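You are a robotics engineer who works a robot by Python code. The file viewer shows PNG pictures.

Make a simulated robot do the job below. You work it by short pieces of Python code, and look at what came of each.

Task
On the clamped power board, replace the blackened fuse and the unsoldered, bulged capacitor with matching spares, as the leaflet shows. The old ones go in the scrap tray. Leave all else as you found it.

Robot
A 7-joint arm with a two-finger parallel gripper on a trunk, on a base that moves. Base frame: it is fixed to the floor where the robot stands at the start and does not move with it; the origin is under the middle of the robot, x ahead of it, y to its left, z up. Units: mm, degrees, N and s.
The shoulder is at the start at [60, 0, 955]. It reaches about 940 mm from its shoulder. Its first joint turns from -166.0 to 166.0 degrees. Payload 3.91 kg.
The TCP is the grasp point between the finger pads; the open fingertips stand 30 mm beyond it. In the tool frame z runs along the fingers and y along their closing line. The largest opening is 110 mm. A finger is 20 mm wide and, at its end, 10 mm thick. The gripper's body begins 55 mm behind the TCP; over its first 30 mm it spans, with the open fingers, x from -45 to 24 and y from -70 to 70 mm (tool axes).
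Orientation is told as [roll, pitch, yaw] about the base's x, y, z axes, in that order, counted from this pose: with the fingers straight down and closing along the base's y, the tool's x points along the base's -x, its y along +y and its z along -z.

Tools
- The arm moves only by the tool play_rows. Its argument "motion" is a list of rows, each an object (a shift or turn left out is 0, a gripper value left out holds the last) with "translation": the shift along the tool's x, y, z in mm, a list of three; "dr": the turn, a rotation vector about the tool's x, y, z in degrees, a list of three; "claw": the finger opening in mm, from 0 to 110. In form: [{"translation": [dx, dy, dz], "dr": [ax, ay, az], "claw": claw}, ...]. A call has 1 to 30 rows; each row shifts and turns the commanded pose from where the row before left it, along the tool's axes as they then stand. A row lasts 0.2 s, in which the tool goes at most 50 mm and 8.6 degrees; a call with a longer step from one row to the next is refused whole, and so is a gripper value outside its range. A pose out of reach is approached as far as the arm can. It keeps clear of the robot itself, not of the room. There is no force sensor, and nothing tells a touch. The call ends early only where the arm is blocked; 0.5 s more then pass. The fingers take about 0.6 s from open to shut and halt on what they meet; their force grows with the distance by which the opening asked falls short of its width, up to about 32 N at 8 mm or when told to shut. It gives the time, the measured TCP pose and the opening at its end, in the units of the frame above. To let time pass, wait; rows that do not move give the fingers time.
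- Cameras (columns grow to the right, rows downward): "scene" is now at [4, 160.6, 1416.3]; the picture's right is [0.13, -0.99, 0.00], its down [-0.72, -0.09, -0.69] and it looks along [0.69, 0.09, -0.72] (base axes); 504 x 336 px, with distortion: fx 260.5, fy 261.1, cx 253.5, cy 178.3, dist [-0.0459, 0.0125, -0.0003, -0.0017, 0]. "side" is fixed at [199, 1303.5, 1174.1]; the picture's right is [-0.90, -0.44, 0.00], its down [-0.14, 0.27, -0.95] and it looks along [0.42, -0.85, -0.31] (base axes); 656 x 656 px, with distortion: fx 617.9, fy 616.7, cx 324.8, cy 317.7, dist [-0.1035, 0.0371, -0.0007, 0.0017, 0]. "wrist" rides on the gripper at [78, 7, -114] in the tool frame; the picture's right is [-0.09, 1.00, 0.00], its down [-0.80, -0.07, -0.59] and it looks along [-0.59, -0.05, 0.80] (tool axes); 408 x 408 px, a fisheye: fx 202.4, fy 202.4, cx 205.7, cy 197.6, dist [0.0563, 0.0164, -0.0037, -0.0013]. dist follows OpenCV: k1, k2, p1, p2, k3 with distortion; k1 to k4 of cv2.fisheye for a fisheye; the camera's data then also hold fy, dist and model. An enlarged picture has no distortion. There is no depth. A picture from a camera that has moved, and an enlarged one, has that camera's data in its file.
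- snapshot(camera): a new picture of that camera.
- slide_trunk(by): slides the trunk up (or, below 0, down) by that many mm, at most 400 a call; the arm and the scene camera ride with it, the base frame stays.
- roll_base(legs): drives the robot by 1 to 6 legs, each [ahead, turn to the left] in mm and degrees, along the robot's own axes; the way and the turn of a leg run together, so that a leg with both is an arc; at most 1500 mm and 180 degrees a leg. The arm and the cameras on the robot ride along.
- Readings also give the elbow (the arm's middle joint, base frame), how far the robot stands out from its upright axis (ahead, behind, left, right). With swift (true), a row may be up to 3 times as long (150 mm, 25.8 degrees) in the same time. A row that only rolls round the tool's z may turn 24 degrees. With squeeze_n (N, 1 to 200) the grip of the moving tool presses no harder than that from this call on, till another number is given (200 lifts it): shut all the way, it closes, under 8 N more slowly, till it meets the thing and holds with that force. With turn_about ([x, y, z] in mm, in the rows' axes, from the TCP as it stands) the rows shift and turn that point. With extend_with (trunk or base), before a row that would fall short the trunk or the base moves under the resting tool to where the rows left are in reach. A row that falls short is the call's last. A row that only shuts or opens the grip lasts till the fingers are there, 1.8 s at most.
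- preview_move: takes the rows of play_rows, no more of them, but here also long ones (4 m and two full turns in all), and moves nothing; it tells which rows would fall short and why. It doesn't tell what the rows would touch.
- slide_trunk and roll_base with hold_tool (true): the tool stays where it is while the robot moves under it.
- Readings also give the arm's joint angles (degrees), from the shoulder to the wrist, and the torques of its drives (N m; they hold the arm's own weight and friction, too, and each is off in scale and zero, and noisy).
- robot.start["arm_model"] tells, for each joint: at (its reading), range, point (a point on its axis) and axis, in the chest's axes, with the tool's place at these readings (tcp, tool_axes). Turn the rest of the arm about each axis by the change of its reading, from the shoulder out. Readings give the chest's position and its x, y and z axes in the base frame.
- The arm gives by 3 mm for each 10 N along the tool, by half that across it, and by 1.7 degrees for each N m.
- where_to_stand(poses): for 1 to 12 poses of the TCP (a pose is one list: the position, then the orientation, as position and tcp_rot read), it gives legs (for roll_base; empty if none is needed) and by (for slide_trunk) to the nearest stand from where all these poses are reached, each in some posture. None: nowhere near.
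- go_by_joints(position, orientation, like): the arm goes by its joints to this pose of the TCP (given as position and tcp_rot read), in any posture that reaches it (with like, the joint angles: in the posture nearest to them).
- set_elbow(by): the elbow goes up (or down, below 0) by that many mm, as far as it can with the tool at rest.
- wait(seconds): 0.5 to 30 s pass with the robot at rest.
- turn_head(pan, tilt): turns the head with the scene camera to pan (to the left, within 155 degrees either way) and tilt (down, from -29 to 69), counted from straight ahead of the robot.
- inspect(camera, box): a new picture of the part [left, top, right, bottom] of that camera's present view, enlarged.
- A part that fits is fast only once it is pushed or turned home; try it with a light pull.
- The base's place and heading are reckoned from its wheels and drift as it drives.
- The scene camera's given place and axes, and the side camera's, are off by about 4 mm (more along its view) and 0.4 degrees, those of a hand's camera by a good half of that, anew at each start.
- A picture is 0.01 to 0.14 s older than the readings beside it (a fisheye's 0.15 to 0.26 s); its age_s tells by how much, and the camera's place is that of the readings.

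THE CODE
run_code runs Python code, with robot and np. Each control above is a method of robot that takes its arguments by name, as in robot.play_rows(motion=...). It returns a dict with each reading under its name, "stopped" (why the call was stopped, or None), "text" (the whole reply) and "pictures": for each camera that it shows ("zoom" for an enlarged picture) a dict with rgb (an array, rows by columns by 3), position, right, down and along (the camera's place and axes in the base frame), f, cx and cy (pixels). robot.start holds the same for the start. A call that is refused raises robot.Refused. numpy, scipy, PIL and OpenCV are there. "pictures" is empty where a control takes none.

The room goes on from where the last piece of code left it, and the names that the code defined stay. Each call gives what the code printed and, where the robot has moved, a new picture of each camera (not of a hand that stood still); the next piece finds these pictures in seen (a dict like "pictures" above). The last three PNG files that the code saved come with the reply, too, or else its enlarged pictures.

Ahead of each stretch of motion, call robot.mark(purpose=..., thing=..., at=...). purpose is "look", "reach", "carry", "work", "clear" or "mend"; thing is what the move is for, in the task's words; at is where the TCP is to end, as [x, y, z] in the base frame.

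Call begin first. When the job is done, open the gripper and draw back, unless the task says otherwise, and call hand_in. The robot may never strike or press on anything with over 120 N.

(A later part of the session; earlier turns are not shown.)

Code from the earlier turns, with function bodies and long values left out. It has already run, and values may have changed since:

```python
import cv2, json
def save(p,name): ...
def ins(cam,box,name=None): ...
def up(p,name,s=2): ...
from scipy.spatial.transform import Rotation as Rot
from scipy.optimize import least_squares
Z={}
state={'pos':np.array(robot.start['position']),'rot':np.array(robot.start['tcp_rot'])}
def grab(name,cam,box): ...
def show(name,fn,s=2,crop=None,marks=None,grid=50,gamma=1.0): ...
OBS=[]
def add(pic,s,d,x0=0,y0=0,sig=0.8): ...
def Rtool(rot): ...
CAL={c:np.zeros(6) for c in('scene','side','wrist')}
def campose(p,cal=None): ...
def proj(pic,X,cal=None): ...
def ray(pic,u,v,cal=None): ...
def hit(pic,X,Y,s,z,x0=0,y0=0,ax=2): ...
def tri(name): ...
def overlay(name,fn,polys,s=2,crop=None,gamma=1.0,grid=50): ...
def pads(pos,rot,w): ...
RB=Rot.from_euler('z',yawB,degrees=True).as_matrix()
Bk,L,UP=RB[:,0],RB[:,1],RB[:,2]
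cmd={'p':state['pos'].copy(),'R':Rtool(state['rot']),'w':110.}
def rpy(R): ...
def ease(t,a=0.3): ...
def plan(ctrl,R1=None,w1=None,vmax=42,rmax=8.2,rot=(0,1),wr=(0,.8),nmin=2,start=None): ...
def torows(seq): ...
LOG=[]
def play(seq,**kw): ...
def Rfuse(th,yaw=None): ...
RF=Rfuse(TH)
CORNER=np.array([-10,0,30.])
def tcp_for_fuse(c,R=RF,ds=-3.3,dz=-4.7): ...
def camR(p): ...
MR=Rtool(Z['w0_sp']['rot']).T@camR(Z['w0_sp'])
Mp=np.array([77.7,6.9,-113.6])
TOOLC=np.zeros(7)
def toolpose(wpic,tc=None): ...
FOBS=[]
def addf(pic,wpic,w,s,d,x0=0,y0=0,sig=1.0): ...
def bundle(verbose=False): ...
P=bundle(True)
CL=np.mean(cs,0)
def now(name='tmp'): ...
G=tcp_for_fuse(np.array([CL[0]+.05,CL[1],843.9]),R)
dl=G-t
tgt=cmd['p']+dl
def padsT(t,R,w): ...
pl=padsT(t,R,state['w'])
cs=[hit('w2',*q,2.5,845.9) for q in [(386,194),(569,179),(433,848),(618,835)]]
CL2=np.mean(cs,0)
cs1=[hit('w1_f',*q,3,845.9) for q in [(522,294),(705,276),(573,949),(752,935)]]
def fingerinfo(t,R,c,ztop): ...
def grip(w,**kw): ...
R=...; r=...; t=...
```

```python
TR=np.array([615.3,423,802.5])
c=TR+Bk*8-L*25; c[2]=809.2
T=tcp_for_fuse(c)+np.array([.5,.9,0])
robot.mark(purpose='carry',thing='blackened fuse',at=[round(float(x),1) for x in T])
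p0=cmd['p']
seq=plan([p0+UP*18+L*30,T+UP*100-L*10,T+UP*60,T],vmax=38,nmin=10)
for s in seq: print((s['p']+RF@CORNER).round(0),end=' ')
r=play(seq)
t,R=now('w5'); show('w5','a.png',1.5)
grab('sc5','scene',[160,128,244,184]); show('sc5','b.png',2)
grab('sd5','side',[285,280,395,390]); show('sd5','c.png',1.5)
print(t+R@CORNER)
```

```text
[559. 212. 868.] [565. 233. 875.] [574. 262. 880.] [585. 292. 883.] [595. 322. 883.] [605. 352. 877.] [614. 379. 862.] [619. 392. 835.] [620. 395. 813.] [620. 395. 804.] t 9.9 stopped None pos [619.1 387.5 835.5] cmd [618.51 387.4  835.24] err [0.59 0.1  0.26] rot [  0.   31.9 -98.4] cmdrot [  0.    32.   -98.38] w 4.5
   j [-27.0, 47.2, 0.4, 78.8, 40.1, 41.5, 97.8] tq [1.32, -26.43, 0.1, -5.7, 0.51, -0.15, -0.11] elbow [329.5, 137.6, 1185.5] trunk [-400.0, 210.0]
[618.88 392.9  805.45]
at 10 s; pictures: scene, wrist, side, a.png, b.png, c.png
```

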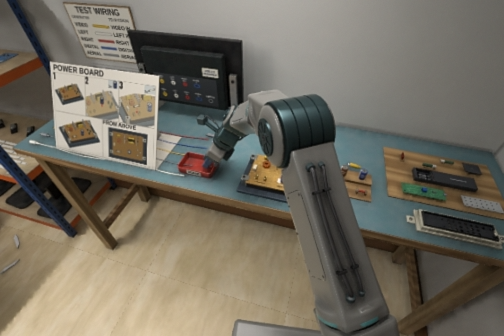

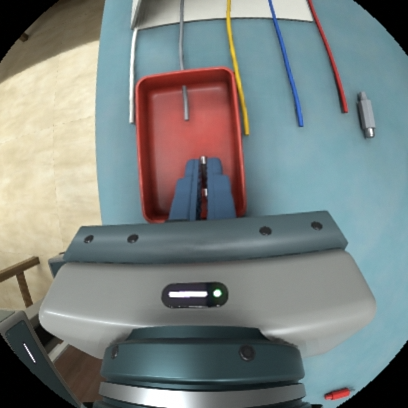

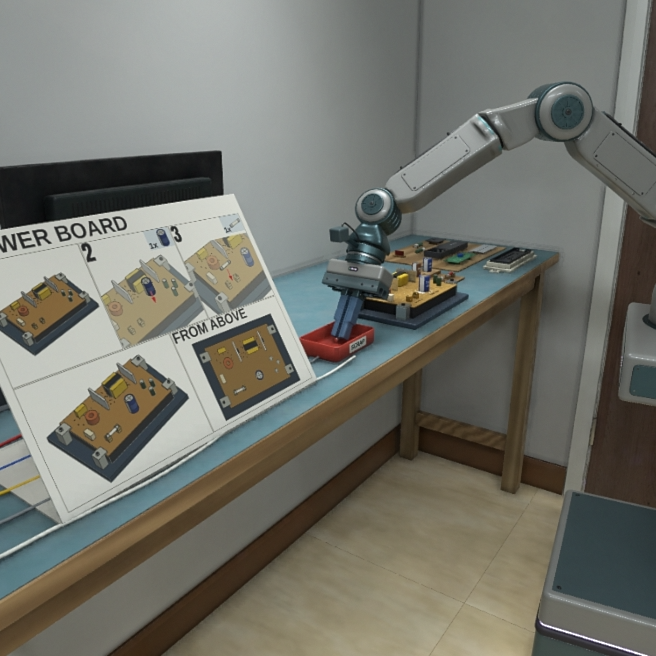

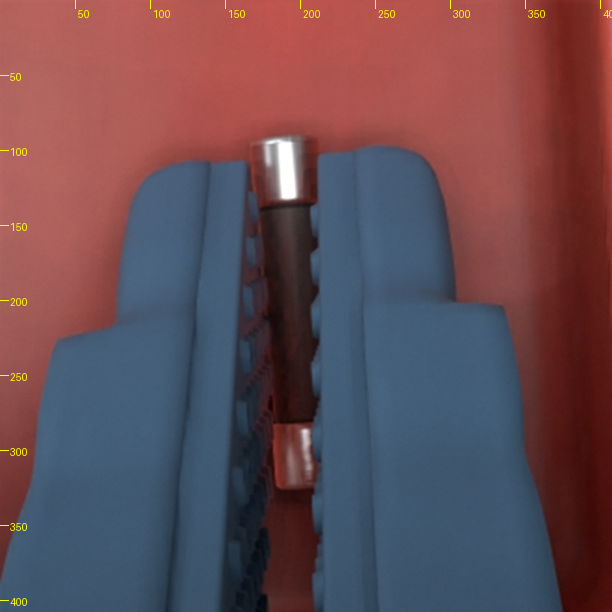

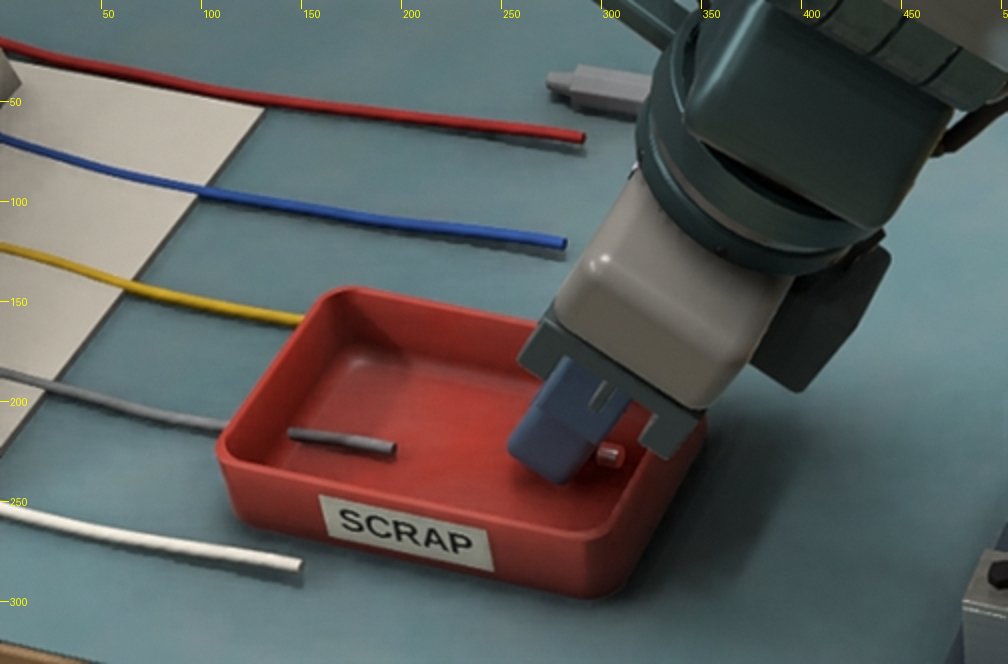

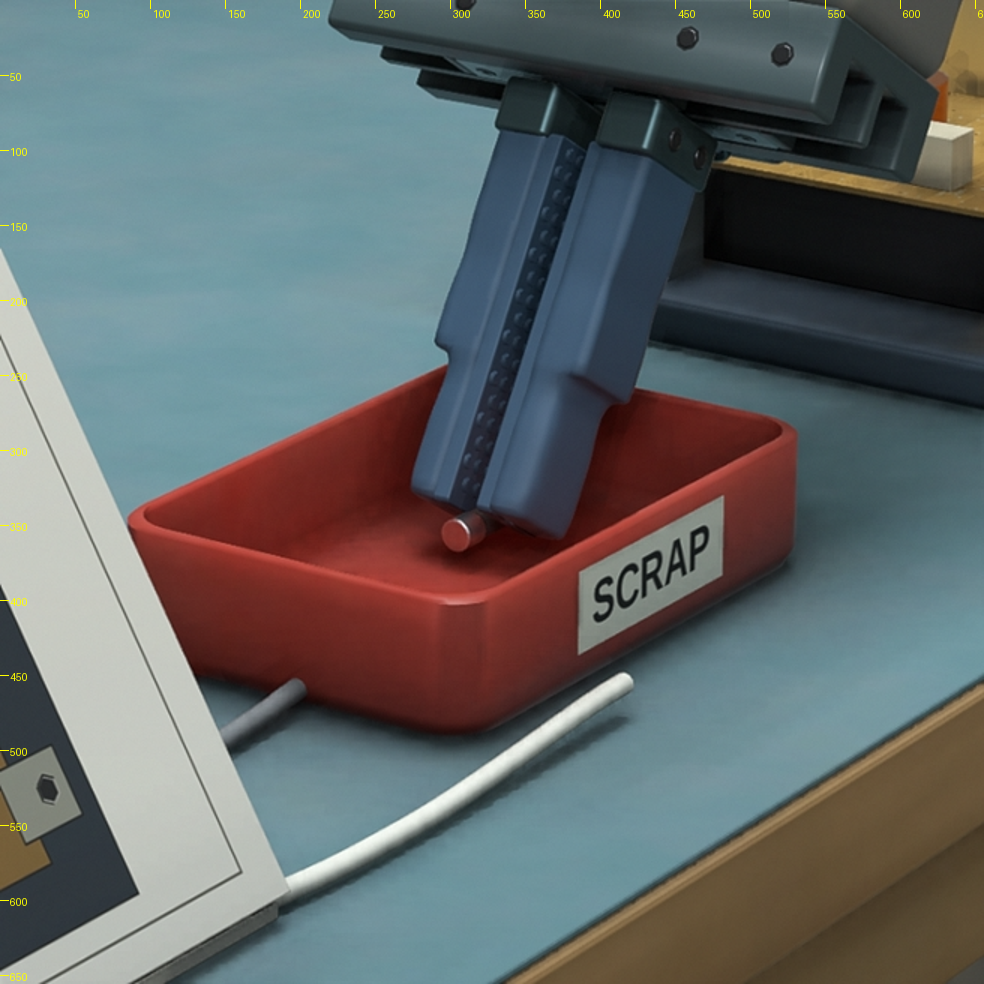

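```python
robot.mark(purpose='clear',thing='blackened fuse',at=[round(float(x),1) for x in cmd['p']])
r=grip(14)
RC=Rfuse(0)
Cold=np.array([557.6,135.3,876.])
H=Cold+UP*34+np.array([.5,.9,0])
robot.mark(purpose='reach',thing='bulged capacitor',at=[round(float(x),1) for x in Cold])
p0=cmd['p']
seq=plan([p0+UP*70,p0+UP*130-L*10,H+UP*50+L*50,H+UP*30,H],RC,36,vmax=40,rot=(.2,.9),wr=(.3,.8))
for s in seq: print((s['p']+s['R']@CORNER).round(0),end=' ')
r=play(seq)
t,R=now('w6'); print(t,rpy(R))
grab('w6_c','wrist',[165,135,245,215]); show('w6_c','a.png',2.5)
grab('sc6_t','scene',[160,138,244,194]); show('sc6_t','b.png',2)
grab('sd6','side',[360,225,470,335]); show('sd6','c.png',3.5,crop=(240,180,500,450),gamma=.8)
```

```text
t 10.5 stopped None pos [616.6 386.  835.6] cmd [618.51 387.4  835.24] err [-1.91 -1.4   0.36] rot [  0.   31.9 -98.4] cmdrot [  0.    32.   -98.38] w 13.8
   j [-27.0, 47.1, 0.4, 79.1, 40.2, 41.3, 97.8] tq [1.05, -25.82, -0.14, -5.95, 0.42, 0.0, -0.08] elbow [331.2, 138.3, 1187.1] trunk [-400.0, 210.0]
[620. 395. 814.] [619. 392. 839.] [615. 377. 871.] [607. 345. 894.] [598. 306. 907.] [588. 266. 914.] [579. 225. 915.] [569. 185. 912.] [561. 149. 904.] [557. 128. 889.] [557. 126. 880.] t 13.2 stopped None pos [556.9 135.2 909.9] cmd [558.1 136.2 910. ] err [-1.2 -1.  -0.1] rot [ -0.1   0.1 -98.7] cmdrot [  0.     0.   -98.38] w 36.5
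   j [-29.0, 27.5, -18.5, 97.4, 10.3, 56.8, 105.4] tq [0.45, -19.1, -2.39, -5.81, -0.05, 0.06, -0.08] elbow [247.3, 87.8, 1275.2] trunk [-400.0, 210.0]
[556.67 136.34 909.92] [ -0.09   0.14 -98.55]
at 13 s; pictures: scene, wrist, side, a.png, b.png, c.png
```

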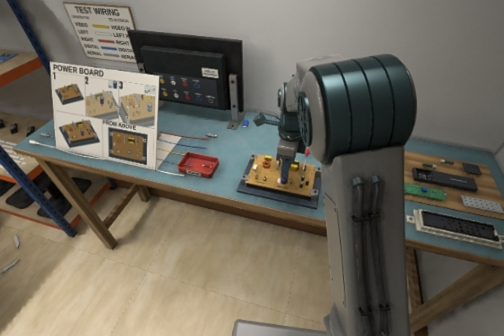

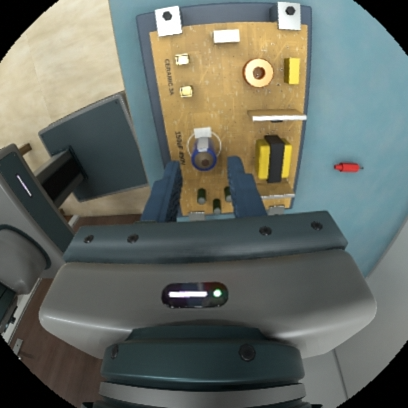

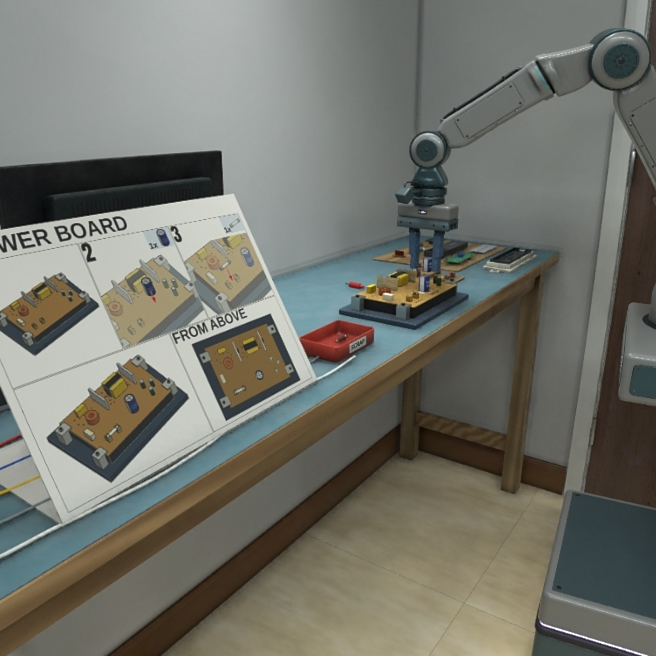

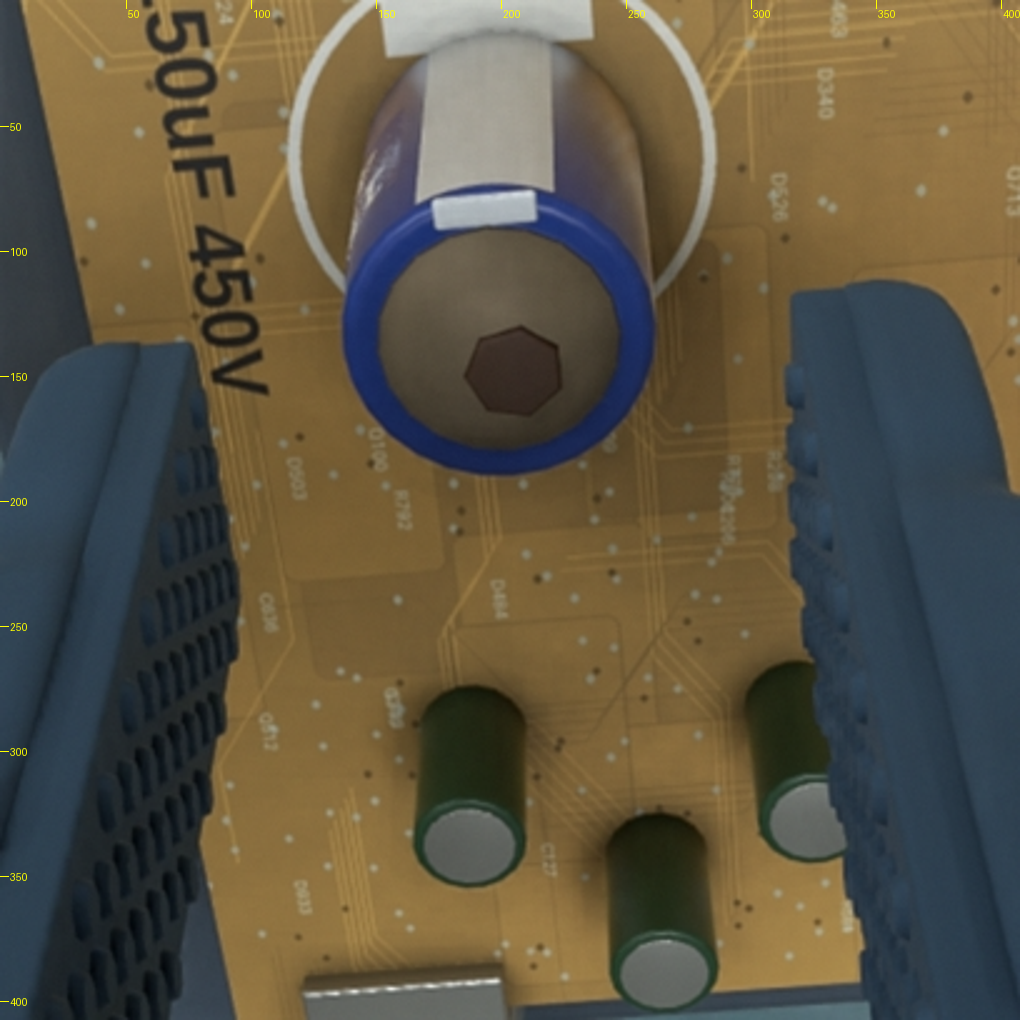

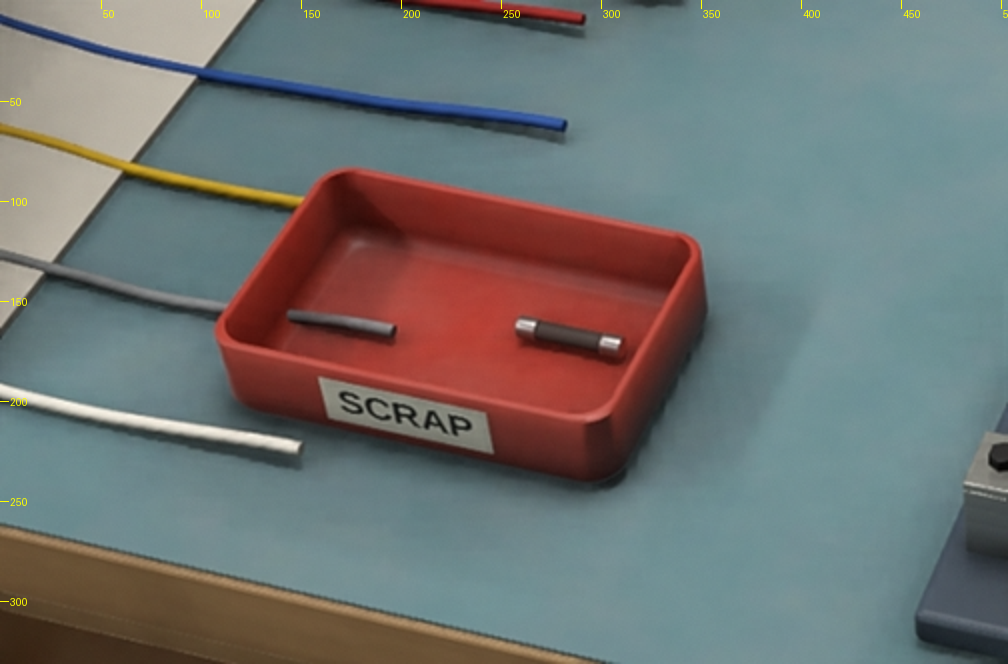

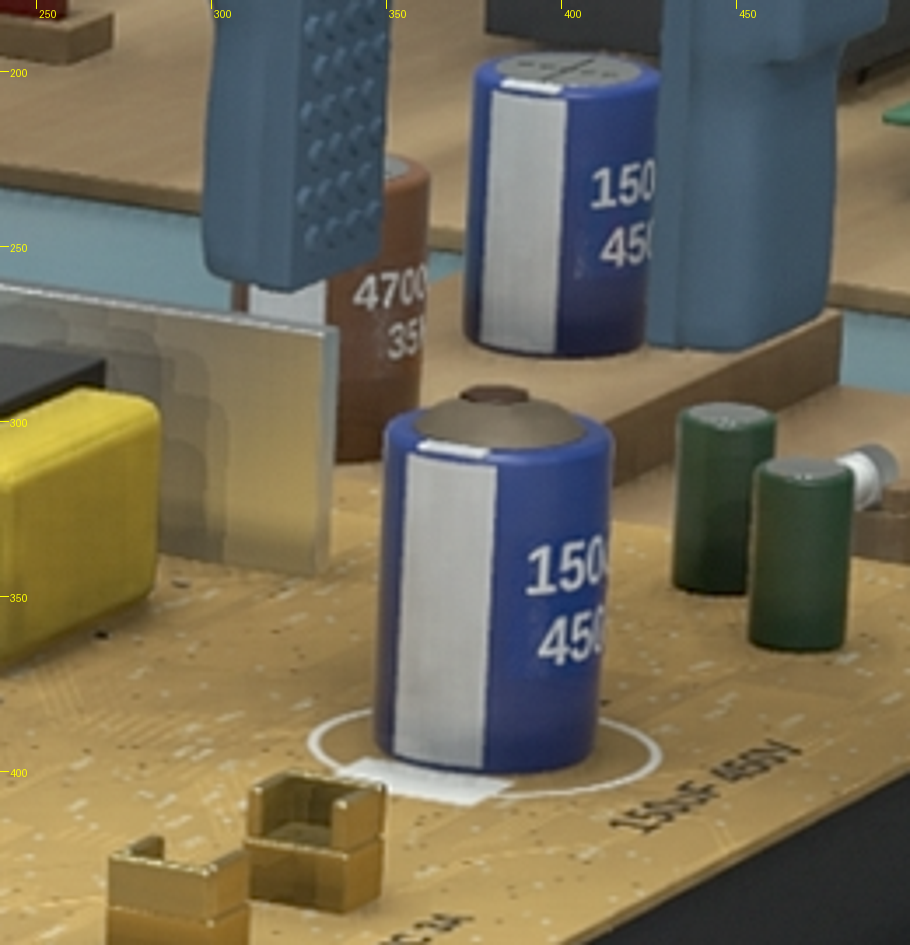

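```python
grab('w6_c','wrist',[170,115,238,183]); grab('w6_f','wrist',[150,40,218,108]); grab('w6_w','wrist',[140,30,300,190]); grab('w6_d','wrist',[205,80,273,148]); grab('w6_e','wrist',[155,85,223,153])
grab('sc6','scene',[240,148,324,204])
ZB=834.8
def rect(pic,c,half,res=0.1,z=None,Rb=None):
    Rb=RB if Rb is None else Rb
    z=ZB if z is None else z
    n=int(2*half/res); g=(np.arange(n)-(n-1)/2)*res
    # image right = -left, image down = -back
    X=np.array([c[0],c[1],z])-g[None,:,None]*Rb[:,1]-g[:,None,None]*Rb[:,0]
    uv=proj(pic,X).astype(np.float32)
    return cv2.remap(Z[pic]['rgb'],uv[...,0],uv[...,1],cv2.INTER_CUBIC,borderValue=0)
def circ(c,r,z,n=90):
    a=np.linspace(0,2*np.pi,n); return np.stack([c[0]+r*np.cos(a),c[1]+r*np.sin(a),np.full(n,z)],1)
def fitcircle(pic,c,r0,z,chan,sign,wr=1.5,angs=None):
    # radial edge / ridge search in the plane z
    img=Z[pic]['rgb'].astype(np.float32); ch=chan(img); c=np.array(c[:2],float); r=r0
    for it in range(4):
        A=np.radians(np.arange(0,360,3)) if angs is None else np.radians(angs); rr=r+np.arange(-wr,wr,0.02)
        X=np.stack([c[0]+rr[None]*np.cos(A)[:,None],c[1]+rr[None]*np.sin(A)[:,None],np.full((len(A),len(rr)),z)],-1)
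        uv=proj(pic,X).astype(np.float32); v=cv2.remap(ch,uv[...,0],uv[...,1],cv2.INTER_CUBIC)
        from scipy.ndimage import gaussian_filter1d as gf
        s=gf(v,12,axis=1) if sign==0 else sign*gf(v,6,axis=1,order=1)
        k=s.argmax(1); pts=X[np.arange(len(A)),k,:2]
        f=least_squares(lambda x:np.linalg.norm(pts-x[:2],axis=1)-x[2],[*c,r],loss='cauchy',f_scale=.06)
        c=f.x[:2]; r=f.x[2]
    return c,r,np.median(np.abs(f.fun))
ring=fitcircle('w6_c',Cold,16.6,ZB,lambda i:i[...,2].copy(),0); print('ring',ring)
for z in (865.8,866.3,866.8,867.3):
    print(z,fitcircle('w6_c',Cold,8.6,z,lambda i:i[...,2]-i[...,0],1), fitcircle('sc6',Cold,8.6,z,lambda i:i[...,2]-i[...,0],1,angs=np.arange(110,260,3)))
print('ring sc',fitcircle('sc_board',Cold,16.6,ZB,lambda i:i[...,2].copy(),0,angs=np.arange(110,300,3)))
c=ring[0]
pl=[circ(c,11,ZB+.5),circ(c,11,865.5),circ(c,8.6,866.8),circ(c,ring[1],ZB)]
overlay('w6_c','a.png',pl,2.5); overlay('sd6','b.png',pl,5,crop=(310,270,450,420)); overlay('sc_board','c.png',pl,8,crop=(210,125,320,235))
```

```text
ring (array([556.57, 138.34]), np.float64(16.603460249610244), np.float64(0.022267462820261485))
865.8 (array([556.25, 136.33]), np.float64(9.93518703185534), np.float64(0.6750775519651322)) (array([556.01, 136.31]), np.float64(6.220482673132308), np.float64(0.34872717194059444))
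866.3 (array([558.76, 135.27]), np.float64(9.167863163018827), np.float64(0.9136956434456103)) (array([557.01, 135.67]), np.float64(7.688218464981117), np.float64(0.4189730204320381))
866.8 (array([557.9 , 136.69]), np.float64(10.405204744085763), np.float64(0.6657869486132952)) (array([555.08, 136.36]), np.float64(6.210113544621598), np.float64(0.3288035030933165))
867.3 (array([558.47, 134.14]), np.float64(9.112510214826449), np.float64(0.7785410686912444)) (array([555.42, 136.58]), np.float64(6.610241027241253), np.float64(0.46489584868037337))
ring sc (array([557.7 , 136.08]), np.float64(16.59587843062726), np.float64(0.01984171760121356))
at 13 s; pictures: a.png, b.png, c.png
```

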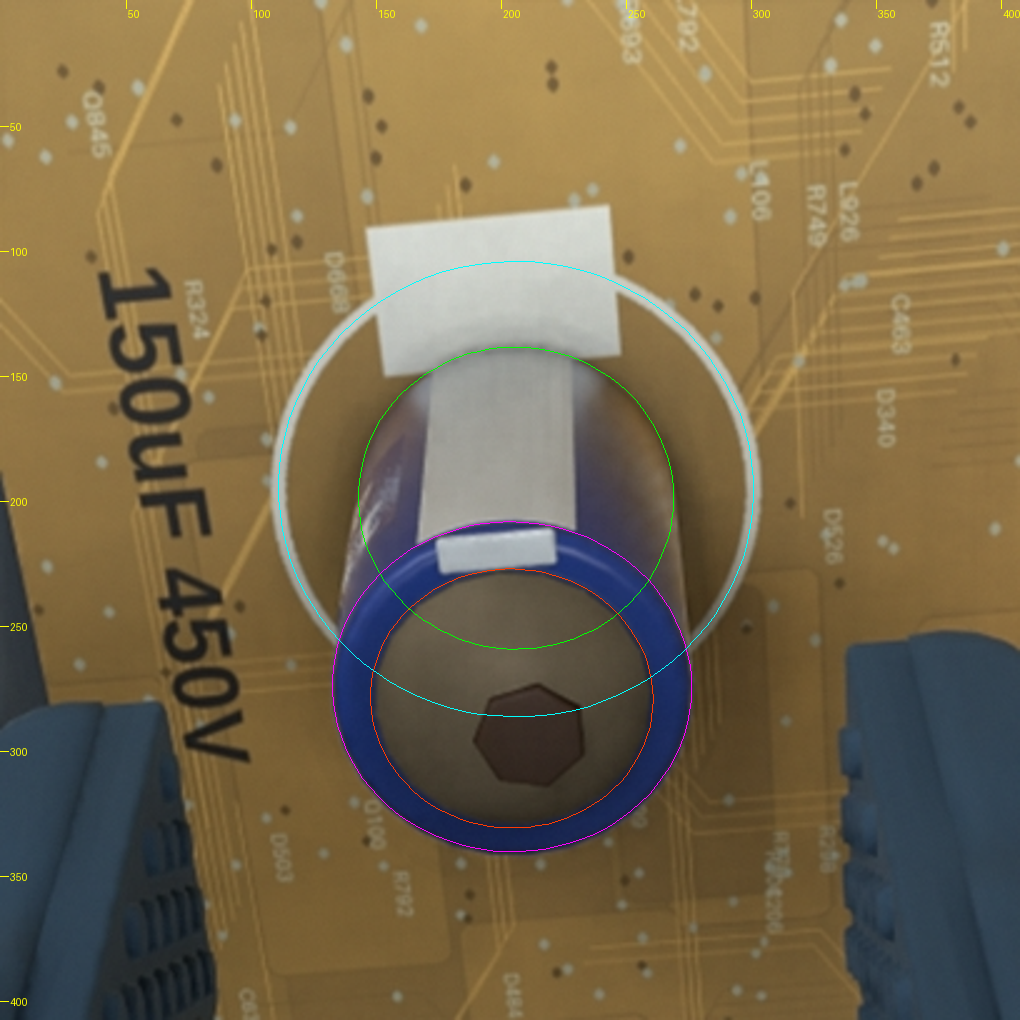

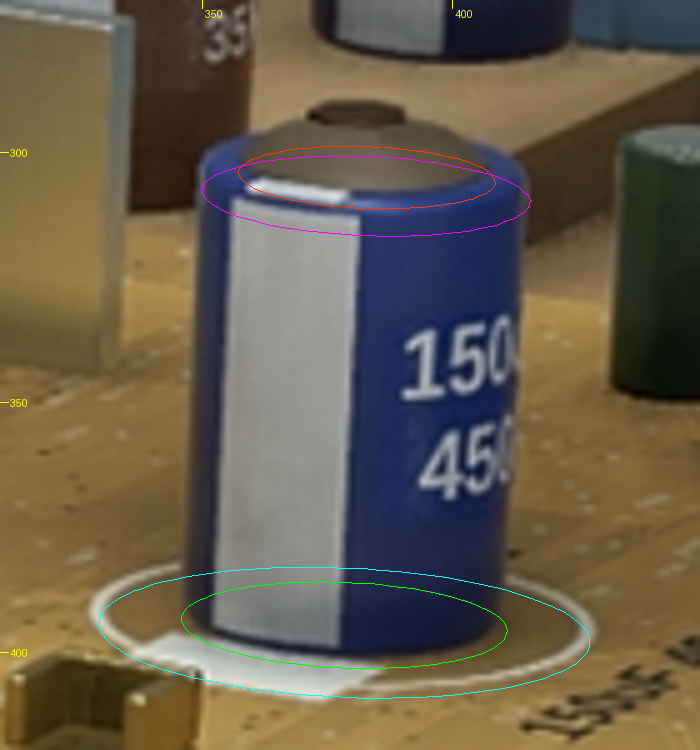

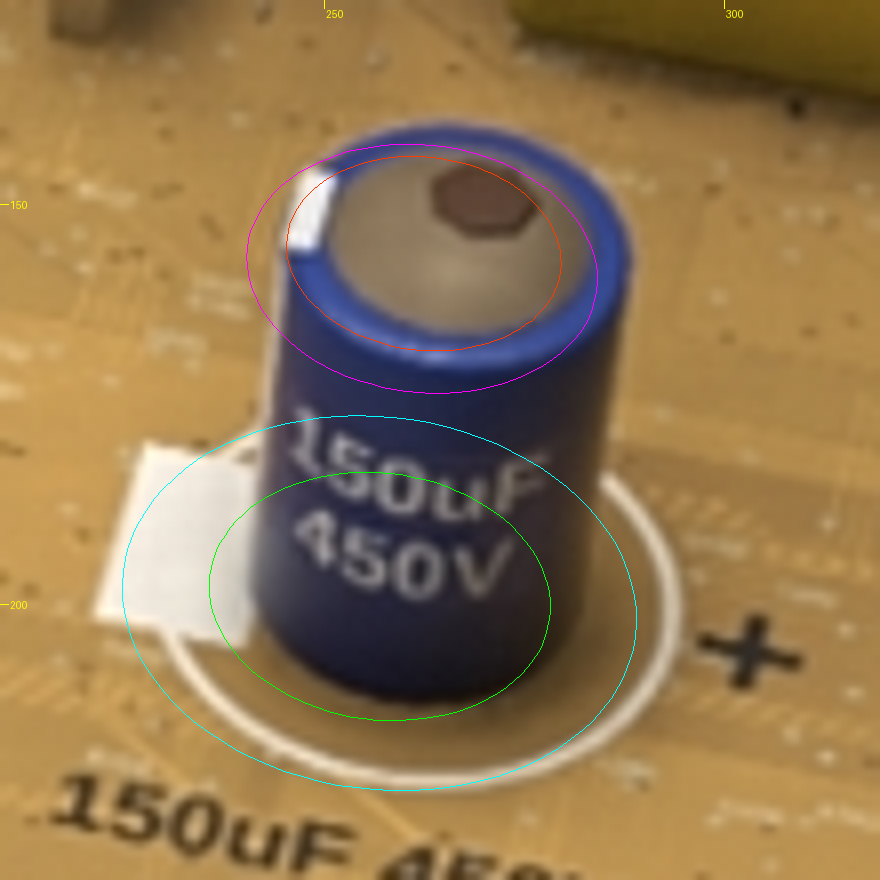

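```python
grab('w6_g','wrist',[150,0,218,68]); grab('w6_h','wrist',[245,0,313,68]); grab('w6_i','wrist',[225,45,305,125]); grab('w6_j','wrist',[180,165,248,233])
show('w6_g','a.png',2); show('w6_h','b.png',2); show('sc6','c.png',5,crop=(190,30,370,230),gamma=.7,grid=10)
```

```text
at 13 s; pictures: a.png, b.png, c.png
```

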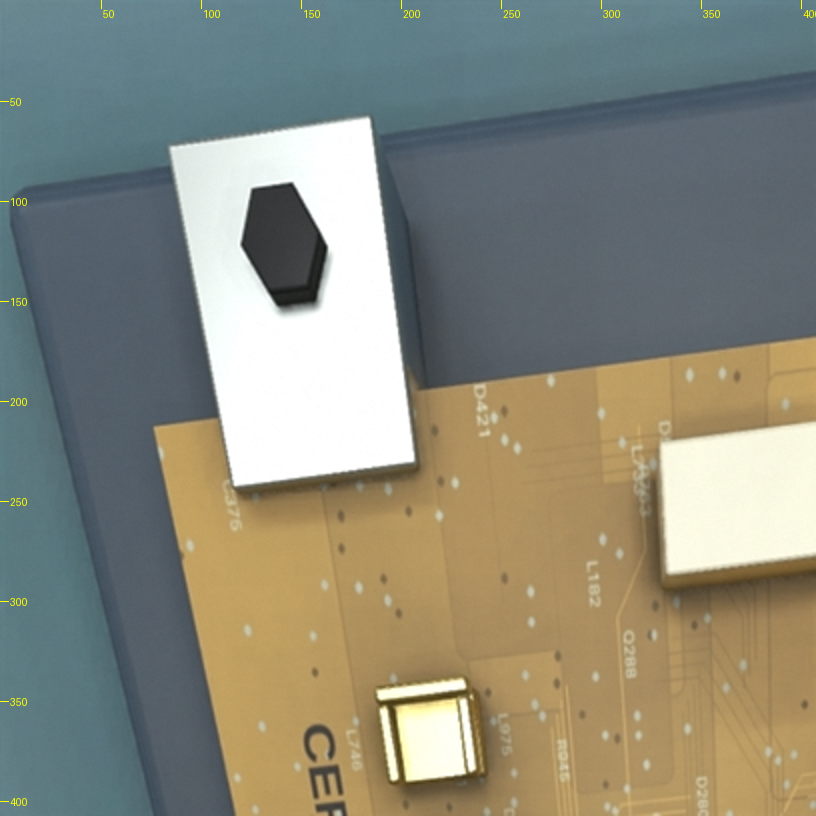

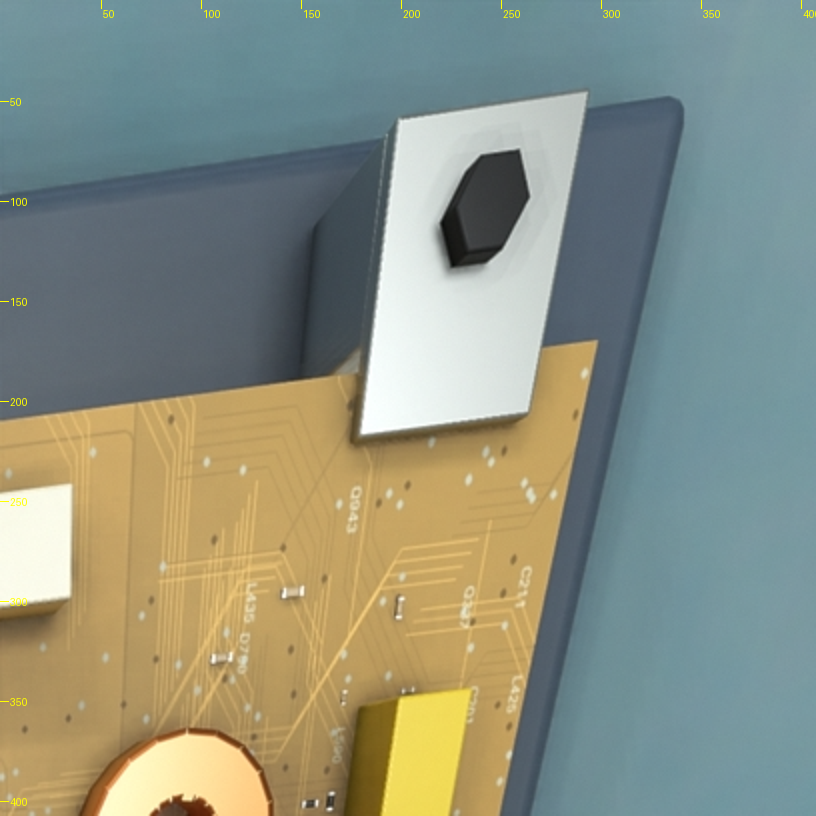

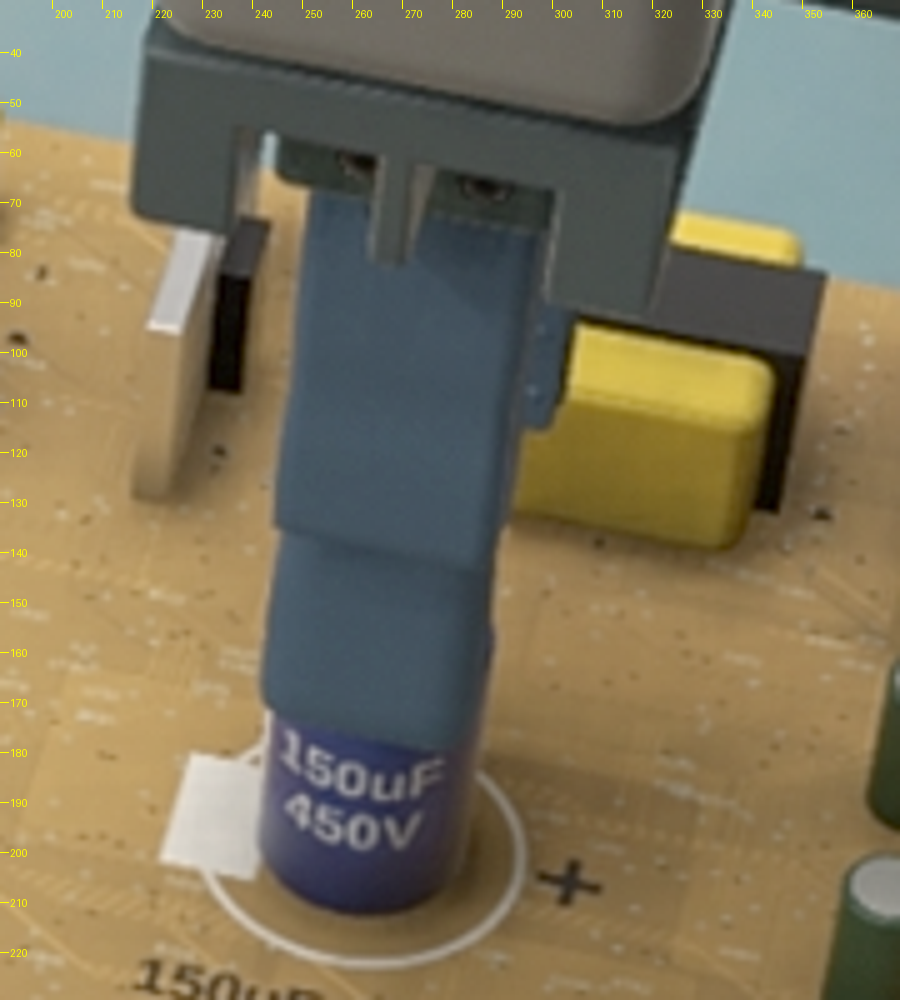

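```python
add('w6_g',2,dict(bFL=(282,236),kFL_fl=(169,146),kFL_bl=(372,116),kFL_br=(417,463),kFL_fr=(233,487),cFL=(154,427),wFL=(661,440),wFR=(667,575)),sig=1.0)
add('w6_h',2,dict(bBL=(489,201),cBL=(598,340),wBL=(72,484),wBR=(71,598),yFL=(398,697),yBL=(475,688)),sig=1.0)
add('w6_c',2.5,dict(mFL=(366,228),mBL=(609,205),mFR=(385,376),oldtop=(530,736)))
add('sc_board',8,dict(mFL=(92,617),mBL=(148,441),mFR=(246,646)),210,125)
add('sd6',5,dict(mBL=(136,655),mFL=(325,698),mFR=(383,672)),310,270)
u=proj('w6_c',np.array([*ring[0],ZB])); OBS.append(('w6_c','ring',u[0],u[1],.3))
u=proj('sc_board',np.array([557.7,136.08,ZB])); OBS.append(('sc_board','ring',u[0],u[1],.3))
addf('w6_c','w6_c',36.2,2.5,{(1,-1):(163,703),(1,1):(845,646)})
addf('sd6','w6_c',36.2,3.5,{(1,1):(292,290),(-1,1):(383,266),(1,-1):(648,346)},240,180,1.0)
addf('sc6','w6_c',36.2,5,{(-1,1):(553,432)},190,30,.8)
addf('w2','w2',17.1,2.5,{(1,-1):(297,277),(1,1):(646,247)})
addf('sc2','w2',17.1,6,{(1,1):(279,231)},60,110,.6)
addf('sd2','w2',17.1,5,{(1,1):(246,380),(1,-1):(497,432)},220,330,1.0)
add('w2',2.5,dict(clL_fl_t=(386,194),clR_fr_t=(433,848)),sig=1.2)
def poseid(k): return k.split('_')[0]
for k in Z:
    if Z[k]['cam']=='wrist': Z[k]['pose']=poseid(k)
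_grab=grab
def grab(name,cam,box):
    p=_grab(name,cam,box)
    if cam=='wrist': p['pose']=poseid(name)
    return p
def campose(p,cal=None):
    cal=cal or CAL
    R=p.get('_R')
    if R is None: R=p['_R']=camR(p)
    C=p['position']; c=cal[p['cam']]
    C,R=C+R@c[:3], R@Rot.from_rotvec(np.radians(c[3:])).as_matrix()
    c=cal.get(p.get('pose'))
    if c is not None: C,R=C+R@c[:3], R@Rot.from_rotvec(np.radians(c[3:])).as_matrix()
    return C,R
def toolpose(wpic,tc=None,cal=None):
    cal=cal or CAL; tc=TOOLC if tc is None else tc
    p=Z[wpic]; C,R=campose(p,cal); c=cal['wrist']
    R=R@Rot.from_rotvec(np.radians(c[3:])).as_matrix().T; C=C-R@c[:3]
    R=R@MR.T; t=C-R@Mp
    return t+R@tc[:3], R@Rot.from_rotvec(np.radians(tc[3:6])).as_matrix()
def now(name):
    grab(name,'wrist',[172,142,240,210]); return toolpose(name)
def rectb(pic,res=0.15):
    # whole-board rectification, board-coloured pixels only
    o=np.array([538.7,252.3,ZB]); gi=np.arange(0,135,res); gj=np.arange(0,200,res)
    X=o+gi[:,None,None]*Bk-gj[None,:,None]*L
    C,R=campose(Z[pic]); front=((X-C)@R[:,2])>10
    uv=proj(pic,X).astype(np.float32); im=cv2.remap(Z[pic]['rgb'],uv[...,0],uv[...,1],cv2.INTER_CUBIC,borderValue=0)
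    h,w=Z[pic]['rgb'].shape[:2]; ok=front&(uv[...,0]>1)&(uv[...,0]<w-2)&(uv[...,1]>1)&(uv[...,1]<h-2)
    f=cv2.GaussianBlur(im.astype(np.float32),(0,0),3)
    ok&=(f[...,0]>f[...,2]*1.25)&(f[...,1]>f[...,0]*.66)&(f[...,1]<f[...,0]*.93)&(f[...,2]>f[...,0]*.28)&(f[...,0]>45)
    g=np.log(im.astype(np.float32).sum(2)+30); g=cv2.GaussianBlur(g,(0,0),1.0)-cv2.GaussianBlur(g,(0,0),6)
    return g,cv2.erode(ok.astype(np.uint8),np.ones((9,9)))>0,X
def matchb(pa,pb,search=30,half=16,step=22,thr=.75,res=.15):
    ga,oa,X=rectb(pa); gb,ob,_=rectb(pb); out=[]
    both=cv2.erode((oa).astype(np.uint8),np.ones((2*half+1,)*2))>0
    for i in range(half+search,ga.shape[0]-half-search,step):
        for j in range(half+search,ga.shape[1]-half-search,step):
            if not(both[i,j] and ob[i,j]): continue
            T=ga[i-half:i+half+1,j-half:j+half+1]
            gy,gx=np.gradient(T); ev=np.linalg.eigvalsh([[(gx*gx).sum(),(gx*gy).sum()],[(gx*gy).sum(),(gy*gy).sum()]])
            if T.std()<.008 or ev[0]<.25*ev[1]: continue
            m=cv2.matchTemplate(gb[i-half-search:i+half+search+1,j-half-search:j+half+search+1],T,cv2.TM_CCOEFF_NORMED)
            a,b=np.unravel_index(m.argmax(),m.shape)
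            if m[a,b]<thr or not(0<a<2*search and 0<b<2*search): continue
            da=(m[a-1,b]-m[a+1,b])/(2*(m[a-1,b]-2*m[a,b]+m[a+1,b])); db=(m[a,b-1]-m[a,b+1])/(2*(m[a,b-1]-2*m[a,b]+m[a,b+1]))
            out.append((i,j,a+da-search,b+db-search))
    if len(out)<4: return []
    out=np.array(out); med=np.median(out[:,2:],0); out=out[np.linalg.norm(out[:,2:]-med,axis=1)<5]
    return [(X[int(i),int(j)],proj(pa,X[int(i),int(j)]),proj(pb,X[int(i),int(j)]+res*(a*Bk-b*L))) for i,j,a,b in out]
MOBS=[]
def addm(pa,pb,sig=.5,nmax=14,**kw):
    m=matchb(pa,pb,**kw); n=len(m)
    if n>nmax: m=[m[int(i)] for i in np.linspace(0,n-1,nmax)]
    for X,ua,ub in m: MOBS.append((pa,pb,ua,ub,sig))
    print(pa,pb,n,end=' | ')
for pa in('w1_f','w1_a','w1_b','w1_c'):
    for pb in('w6_f','w6_g','w6_h','w6_i','w6_e'): addm(pa,pb)
addm('w1_f','w2'); addm('w1_a','w2'); addm('w6_j','w0_b1',thr=.6); addm('w6_f','w0_b2',thr=.6)
print(len(MOBS))
def bundle(verbose=False):
    global ZB
    names=sorted({o[1] for o in OBS if sum(1 for q in OBS if q[1]==o[1])>=2})
    obs=[o for o in OBS if o[1] in names]; idx=np.array([names.index(o[1]) for o in obs])
    pics=sorted({o[0] for o in obs}|{m[0] for m in MOBS}|{m[1] for m in MOBS}|{o[0] for o in FOBS}); pi=np.array([pics.index(o[0]) for o in obs])
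    poses=sorted({Z[k]['pose'] for k in pics if 'pose' in Z[k]}); rep={Z[k]['pose']:k for k in pics if 'pose' in Z[k]}
    uv=np.array([o[2:4] for o in obs]); so=np.array([o[4] for o in obs])
    KK=np.array([[Z[k]['f'],Z[k]['cx'],Z[k]['cy']] for k in pics]); K=KK[pi]
    ma=np.array([pics.index(m[0]) for m in MOBS]); mb=np.array([pics.index(m[1]) for m in MOBS]); ua=np.array([m[2] for m in MOBS]); ub=np.array([m[3] for m in MOBS]); sm=np.array([m[4] for m in MOBS])
    n0=26+6*len(poses)
    x0=np.concatenate([CAL['scene'],CAL['side'],CAL['wrist'],TOOLC,[ZB]]+[CAL.get(k,np.zeros(6)) for k in poses]+[tri(n) for n in names])
    sg=np.array([3,3,5,.3,.3,.3]*2+[1.6,1.6,2.5,.17,.17,.17]+[1,1,1,.1,.1,.1,1,5]+[.7,.7,.7,.1,.1,.1]*len(poses))
    mu=np.zeros(n0); mu[24]=.65; mu[25]=835
    onb=[names.index(n) for n in('cFL','cFR','cBL','mFL','mBL','mFR','ring') if n in names]
    def mk(x):
        cal=dict(scene=x[:6],side=x[6:12],wrist=x[12:18]); cal.update({k:x[26+6*i:32+6*i] for i,k in enumerate(poses)}); return cal
    def f(x):
        cal=mk(x); P=x[n0:].reshape(-1,3)
        cp=[campose(Z[k],cal) for k in pics]; CC=np.array([c[0] for c in cp]); RR=np.array([c[1] for c in cp])
        q=np.einsum('ni,nij->nj',P[idx]-CC[pi],RR[pi])
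        r=[(x[:n0]-mu)/sg,((K[:,:1]*q[:,:2]/q[:,2:]+K[:,1:]-uv)/so[:,None]).ravel()]
        tp={k:toolpose(rep[k],x[18:25],cal) for k in poses}
        for o in FOBS:
            t,Rt=tp[Z[o[1]]['pose']]; X=t+Rt@np.array([10*o[3],o[4]*(o[2]/2+x[24]),30]); i=pics.index(o[0]); q=(X-CC[i])@RR[i]
            r.append((KK[i,0]*q[:2]/q[2]+KK[i,1:]-o[5:7])/o[7])
        d=np.einsum('nij,nj->ni',RR[ma],np.c_[(ua-KK[ma,1:])/KK[ma,:1],np.ones(len(ma))]); X=CC[ma]+d*((x[25]-CC[ma,2])/d[:,2])[:,None]
        q=np.einsum('ni,nij->nj',X-CC[mb],RR[mb]); r.append(((KK[mb,:1]*q[:,:2]/q[:,2:]+KK[mb,1:]-ub)/sm[:,None]).ravel())
        r.append((P[onb,2]-x[25])/.15)
        for k in poses:
            t,Rt=tp[k]; r.append((t-Z[rep[k]]['tcp'])/.8); r.append(np.degrees(Rot.from_matrix(Rt.T@Rtool(Z[rep[k]]['rot'])).as_rotvec())/.1)
        return np.concatenate(r)
    s=least_squares(f,x0,loss='soft_l1',f_scale=2,max_nfev=25)
    x=s.x; CAL.update(mk(x)); TOOLC[:]=x[18:25]; ZB=x[25]
    P=dict(zip(names,x[n0:].reshape(-1,3)))
    rr=f(x)[n0:]; n1=2*(len(obs)+len(FOBS)); r=rr[:n1].reshape(-1,2); rm=rr[n1:n1+2*len(MOBS)]
    print('rms',np.sqrt((r**2).mean()),'match rms',np.sqrt((rm**2).mean()),'ZB',ZB,'tool',TOOLC)
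    for k in CAL: print(k,CAL[k])
    for o,e in zip(obs+FOBS,r):
        if np.abs(e).max()>1.8: print('  res',o[:5],e)
    for k in poses:
        t,Rt=toolpose(rep[k]); print(k,t,rpy(Rt),'read',Z[rep[k]]['tcp'],Z[rep[k]]['rot'])
    if verbose:
        for n in names: print(n,P[n])
    return P
P=bundle()
for n in('ring','cFL','cFR','cBL','brown','nfL','nfR','clL_fl_t','clR_fr_t','stFR'): print(n,P[n])
```

```text
w1_f w6_f 55 | w1_f w6_g 40 | w1_f w6_h 0 | w1_f w6_i 0 | w1_f w6_e 25 | w1_a w6_f 34 | w1_a w6_g 56 | w1_a w6_h 0 | w1_a w6_i 4 | w1_a w6_e 0 | w1_b w6_f 0 | w1_b w6_g 0 | w1_b w6_h 83 | w1_b w6_i 48 | w1_b w6_e 0 | w1_c w6_f 0 | w1_c w6_g 0 | w1_c w6_h 45 | w1_c w6_i 132 | w1_c w6_e 0 | w1_f w2 23 | w1_a w2 19 | w6_j w0_b1 57 | w6_f w0_b2 67 | 186
Traceback (most recent call last):
  File "code25", line 122, in <module>
    P=bundle()
  File "code25", line 109, in bundle
    s=least_squares(f,x0,loss='soft_l1',f_scale=2,max_nfev=25)
  File "code25", line 107, in f
    t,Rt=tp[k]; r.append((t-Z[rep[k]]['tcp'])/.8); r.append(np.degrees(Rot.from_matrix(Rt.T@Rtool(Z[rep[k]]['rot'])).as_rotvec())/.1)
                            ~~~~~~~~~^^^^^^^
KeyError: 'tcp'
at 13 s; pictures: none, as the robot has not moved
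```

```python
for k,i in(('w2',1),('w3',2),('w4',3),('w5',4),('w6',6)):
    Z[k]['tcp']=LOG[i]['pos']; Z[k]['rot']=LOG[i]['rot']; print(k,Z[k]['tcp'])
P=bundle()
for n in('ring','cFL','cFR','cBL','brown','nfL','nfR','clL_fl_t','clR_fr_t','stFR'): print(n,P[n])
```

```text
w2 [556.8 197.5 869.6]
w3 [555.5 197.7 871.4]
w4 [554.6 196.1 895.6]
w5 [619.1 387.5 835.5]
w6 [556.9 135.2 909.9]
rms 0.7289835732331031 match rms 0.923915495502054 ZB 834.9093736266869 tool [-0.33  0.11  0.44  0.02 -0.01  0.01  0.79]
scene [ 0.63 -1.91 -0.56 -0.03  0.13 -0.28]
side [-0.77  3.08 -1.1  -0.32 -0.09 -0.06]
wrist [ 1.24  0.93 -0.42  0.33 -0.03  0.06]
w0 [ 0.43  0.24 -0.31 -0.01 -0.01  0.04]
w1 [-0.46 -0.46 -0.07  0.03 -0.07 -0.05]
w2 [-0.26 -0.6   0.23  0.07  0.04 -0.07]
w6 [ 0.62  1.23  0.39 -0.    0.    0.11]
  res ('sd_board', 'cFR', 638.0, 295.5, 0.8) [ 1.83 -1.05]
  res ('w0_b2', 'wFR', 213.5, 279.9, 0.8) [-3.08  1.22]
  res ('sd6', 'mBL', 336.7, 400.5, 0.8) [-7.66  1.88]
  res ('w0_b1', 'w0_b1', 110, -1, 1) [-0.01  2.16]
  res ('sd1', 'w1_f', 24, 1, 1) [-2.13  0.4 ]
  res ('sd6', 'w6_c', 36.2, -1, 1) [ 0.54 -4.69]
w0 [ 411.51  -26.28 1006.07] [-0.01 -0.02 -0.05] read [ 411.5  -26.2 1006. ] [0. 0. 0.]
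w1 [555.03 196.   901.52] [  0.03  31.69 -98.31] read [554.6 195.6 902.7] [  0.   31.6 -98.3]
w2 [555.81 196.93 869.99] [ -0.13  31.98 -98.39] read [556.8 197.5 869.6] [ -0.1  32.  -98.4]
w6 [557.37 134.77 909.92] [ -0.06   0.1  -98.64] read [556.9 135.2 909.9] [ -0.1   0.1 -98.7]
ring [557.39 136.89 834.87]
cFL [538.57 252.97 834.74]
cFR [509.24  55.02 834.75]
cBL [672.22 233.35 834.83]
brown [637.29 -54.78 845.59]
nfL [578.22 -32.89 816.61]
nfR [573.6  -58.54 817.87]
clL_fl_t [555.43 226.13 845.68]
clR_fr_t [550.16 190.66 845.73]
stFR [ 602.37 -143.11  812.45]
at 13 s; pictures: none, as the robot has not moved
```

```python
OBS[:]=[o for o in OBS if not(o[0]=='sd6' and o[1]=='mBL') and not(o[0]=='w0_b2' and o[1]=='wFR')]
FOBS[:]=[o for o in FOBS if not(o[0]=='sd6' and o[3]==-1)]
d=P['cFL']-P['cFR']; print(np.degrees(np.arctan2(-d[0],d[1])))
t,R=toolpose('w6_c')
G=np.array([*P['ring'][:2],876.]); tgt=cmd['p']+G-t
robot.mark(purpose='reach',thing='bulged capacitor',at=[round(float(x),1) for x in G])
r=play(plan([tgt+UP*22,tgt],None,None,vmax=12))
def locate(pid,boxes,refs,verbose=True):
    # pose of the wrist camera from the board's texture
    pics=[]
    for i,b in enumerate(boxes): grab(f'{pid}_{i}','wrist',b); pics.append(f'{pid}_{i}')
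    CAL[pid]=np.zeros(6); M=[]
    for pb in pics:
        for pa in refs:
            m=matchb(pa,pb,step=16)
            M+=[(pb,X,ub) for X,ua,ub in m]
    def f(x):
        CAL[pid]=x
        r=[x/np.array([.8,.8,.8,.1,.1,.1])]
        for pb in pics:
            mm=[m for m in M if m[0]==pb]
            if mm: r.append(((proj(pb,np.array([m[1] for m in mm]))-np.array([m[2] for m in mm]))/.7).ravel())
        return np.concatenate(r)
    s=least_squares(f,np.zeros(6),loss='soft_l1'); CAL[pid]=s.x
    t,R=toolpose(pics[0])
    if verbose: print(pid,'n',len(M),'rms px',round(.7*np.sqrt((s.fun[6:]**2).mean()),2),'corr',s.x,'tool',t,rpy(R))
    return t,R
BOX=[[172,142,240,210],[170,85,238,153],[150,25,218,93],[215,60,283,128],[215,0,283,68]]
REF=['w6_c','w6_e','w6_d','w6_f','w6_g','w6_h','w6_i','w6_j']
t,R=locate('w7',BOX,REF); print((t-G)@RB)
grab('sc7','scene',[240,148,324,204]); grab('sd7','side',[360,225,470,335])
c=P['ring']; pl=padsT(t,R,state['w'])+[circ(c,11,866),circ(c,16.6,ZB)]
overlay('w7_0','a.png',pl,2.5); overlay('sd7','b.png',pl,4,crop=(280,250,480,430)); overlay('sc7','c.png',pl,5,crop=(190,100,350,260))
```

```text
-8.427338158994003
t 14.4 stopped None pos [557.6 137.4 875.9] cmd [558.12 138.32 876.08] err [-0.52 -0.92 -0.18] rot [ -0.3   0.2 -98.7] cmdrot [  0.     0.   -98.38] w 36.5
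   j [-28.8, 30.3, -17.8, 99.0, 11.4, 52.6, 104.9] tq [0.89, -20.71, -2.29, -5.45, -0.01, -0.05, -0.13] elbow [262.4, 98.3, 1266.9] trunk [-400.0, 210.0]
w7 n 1710 rms px 0.25 corr [-0.9   0.93 -1.65 -0.02 -0.03 -0.02] tool [558.18 138.01 877.62] [ -0.15   0.02 -98.67]
[0.62 1.22 1.62]
at 14 s; pictures: scene, wrist, side, a.png, b.png, c.png
```

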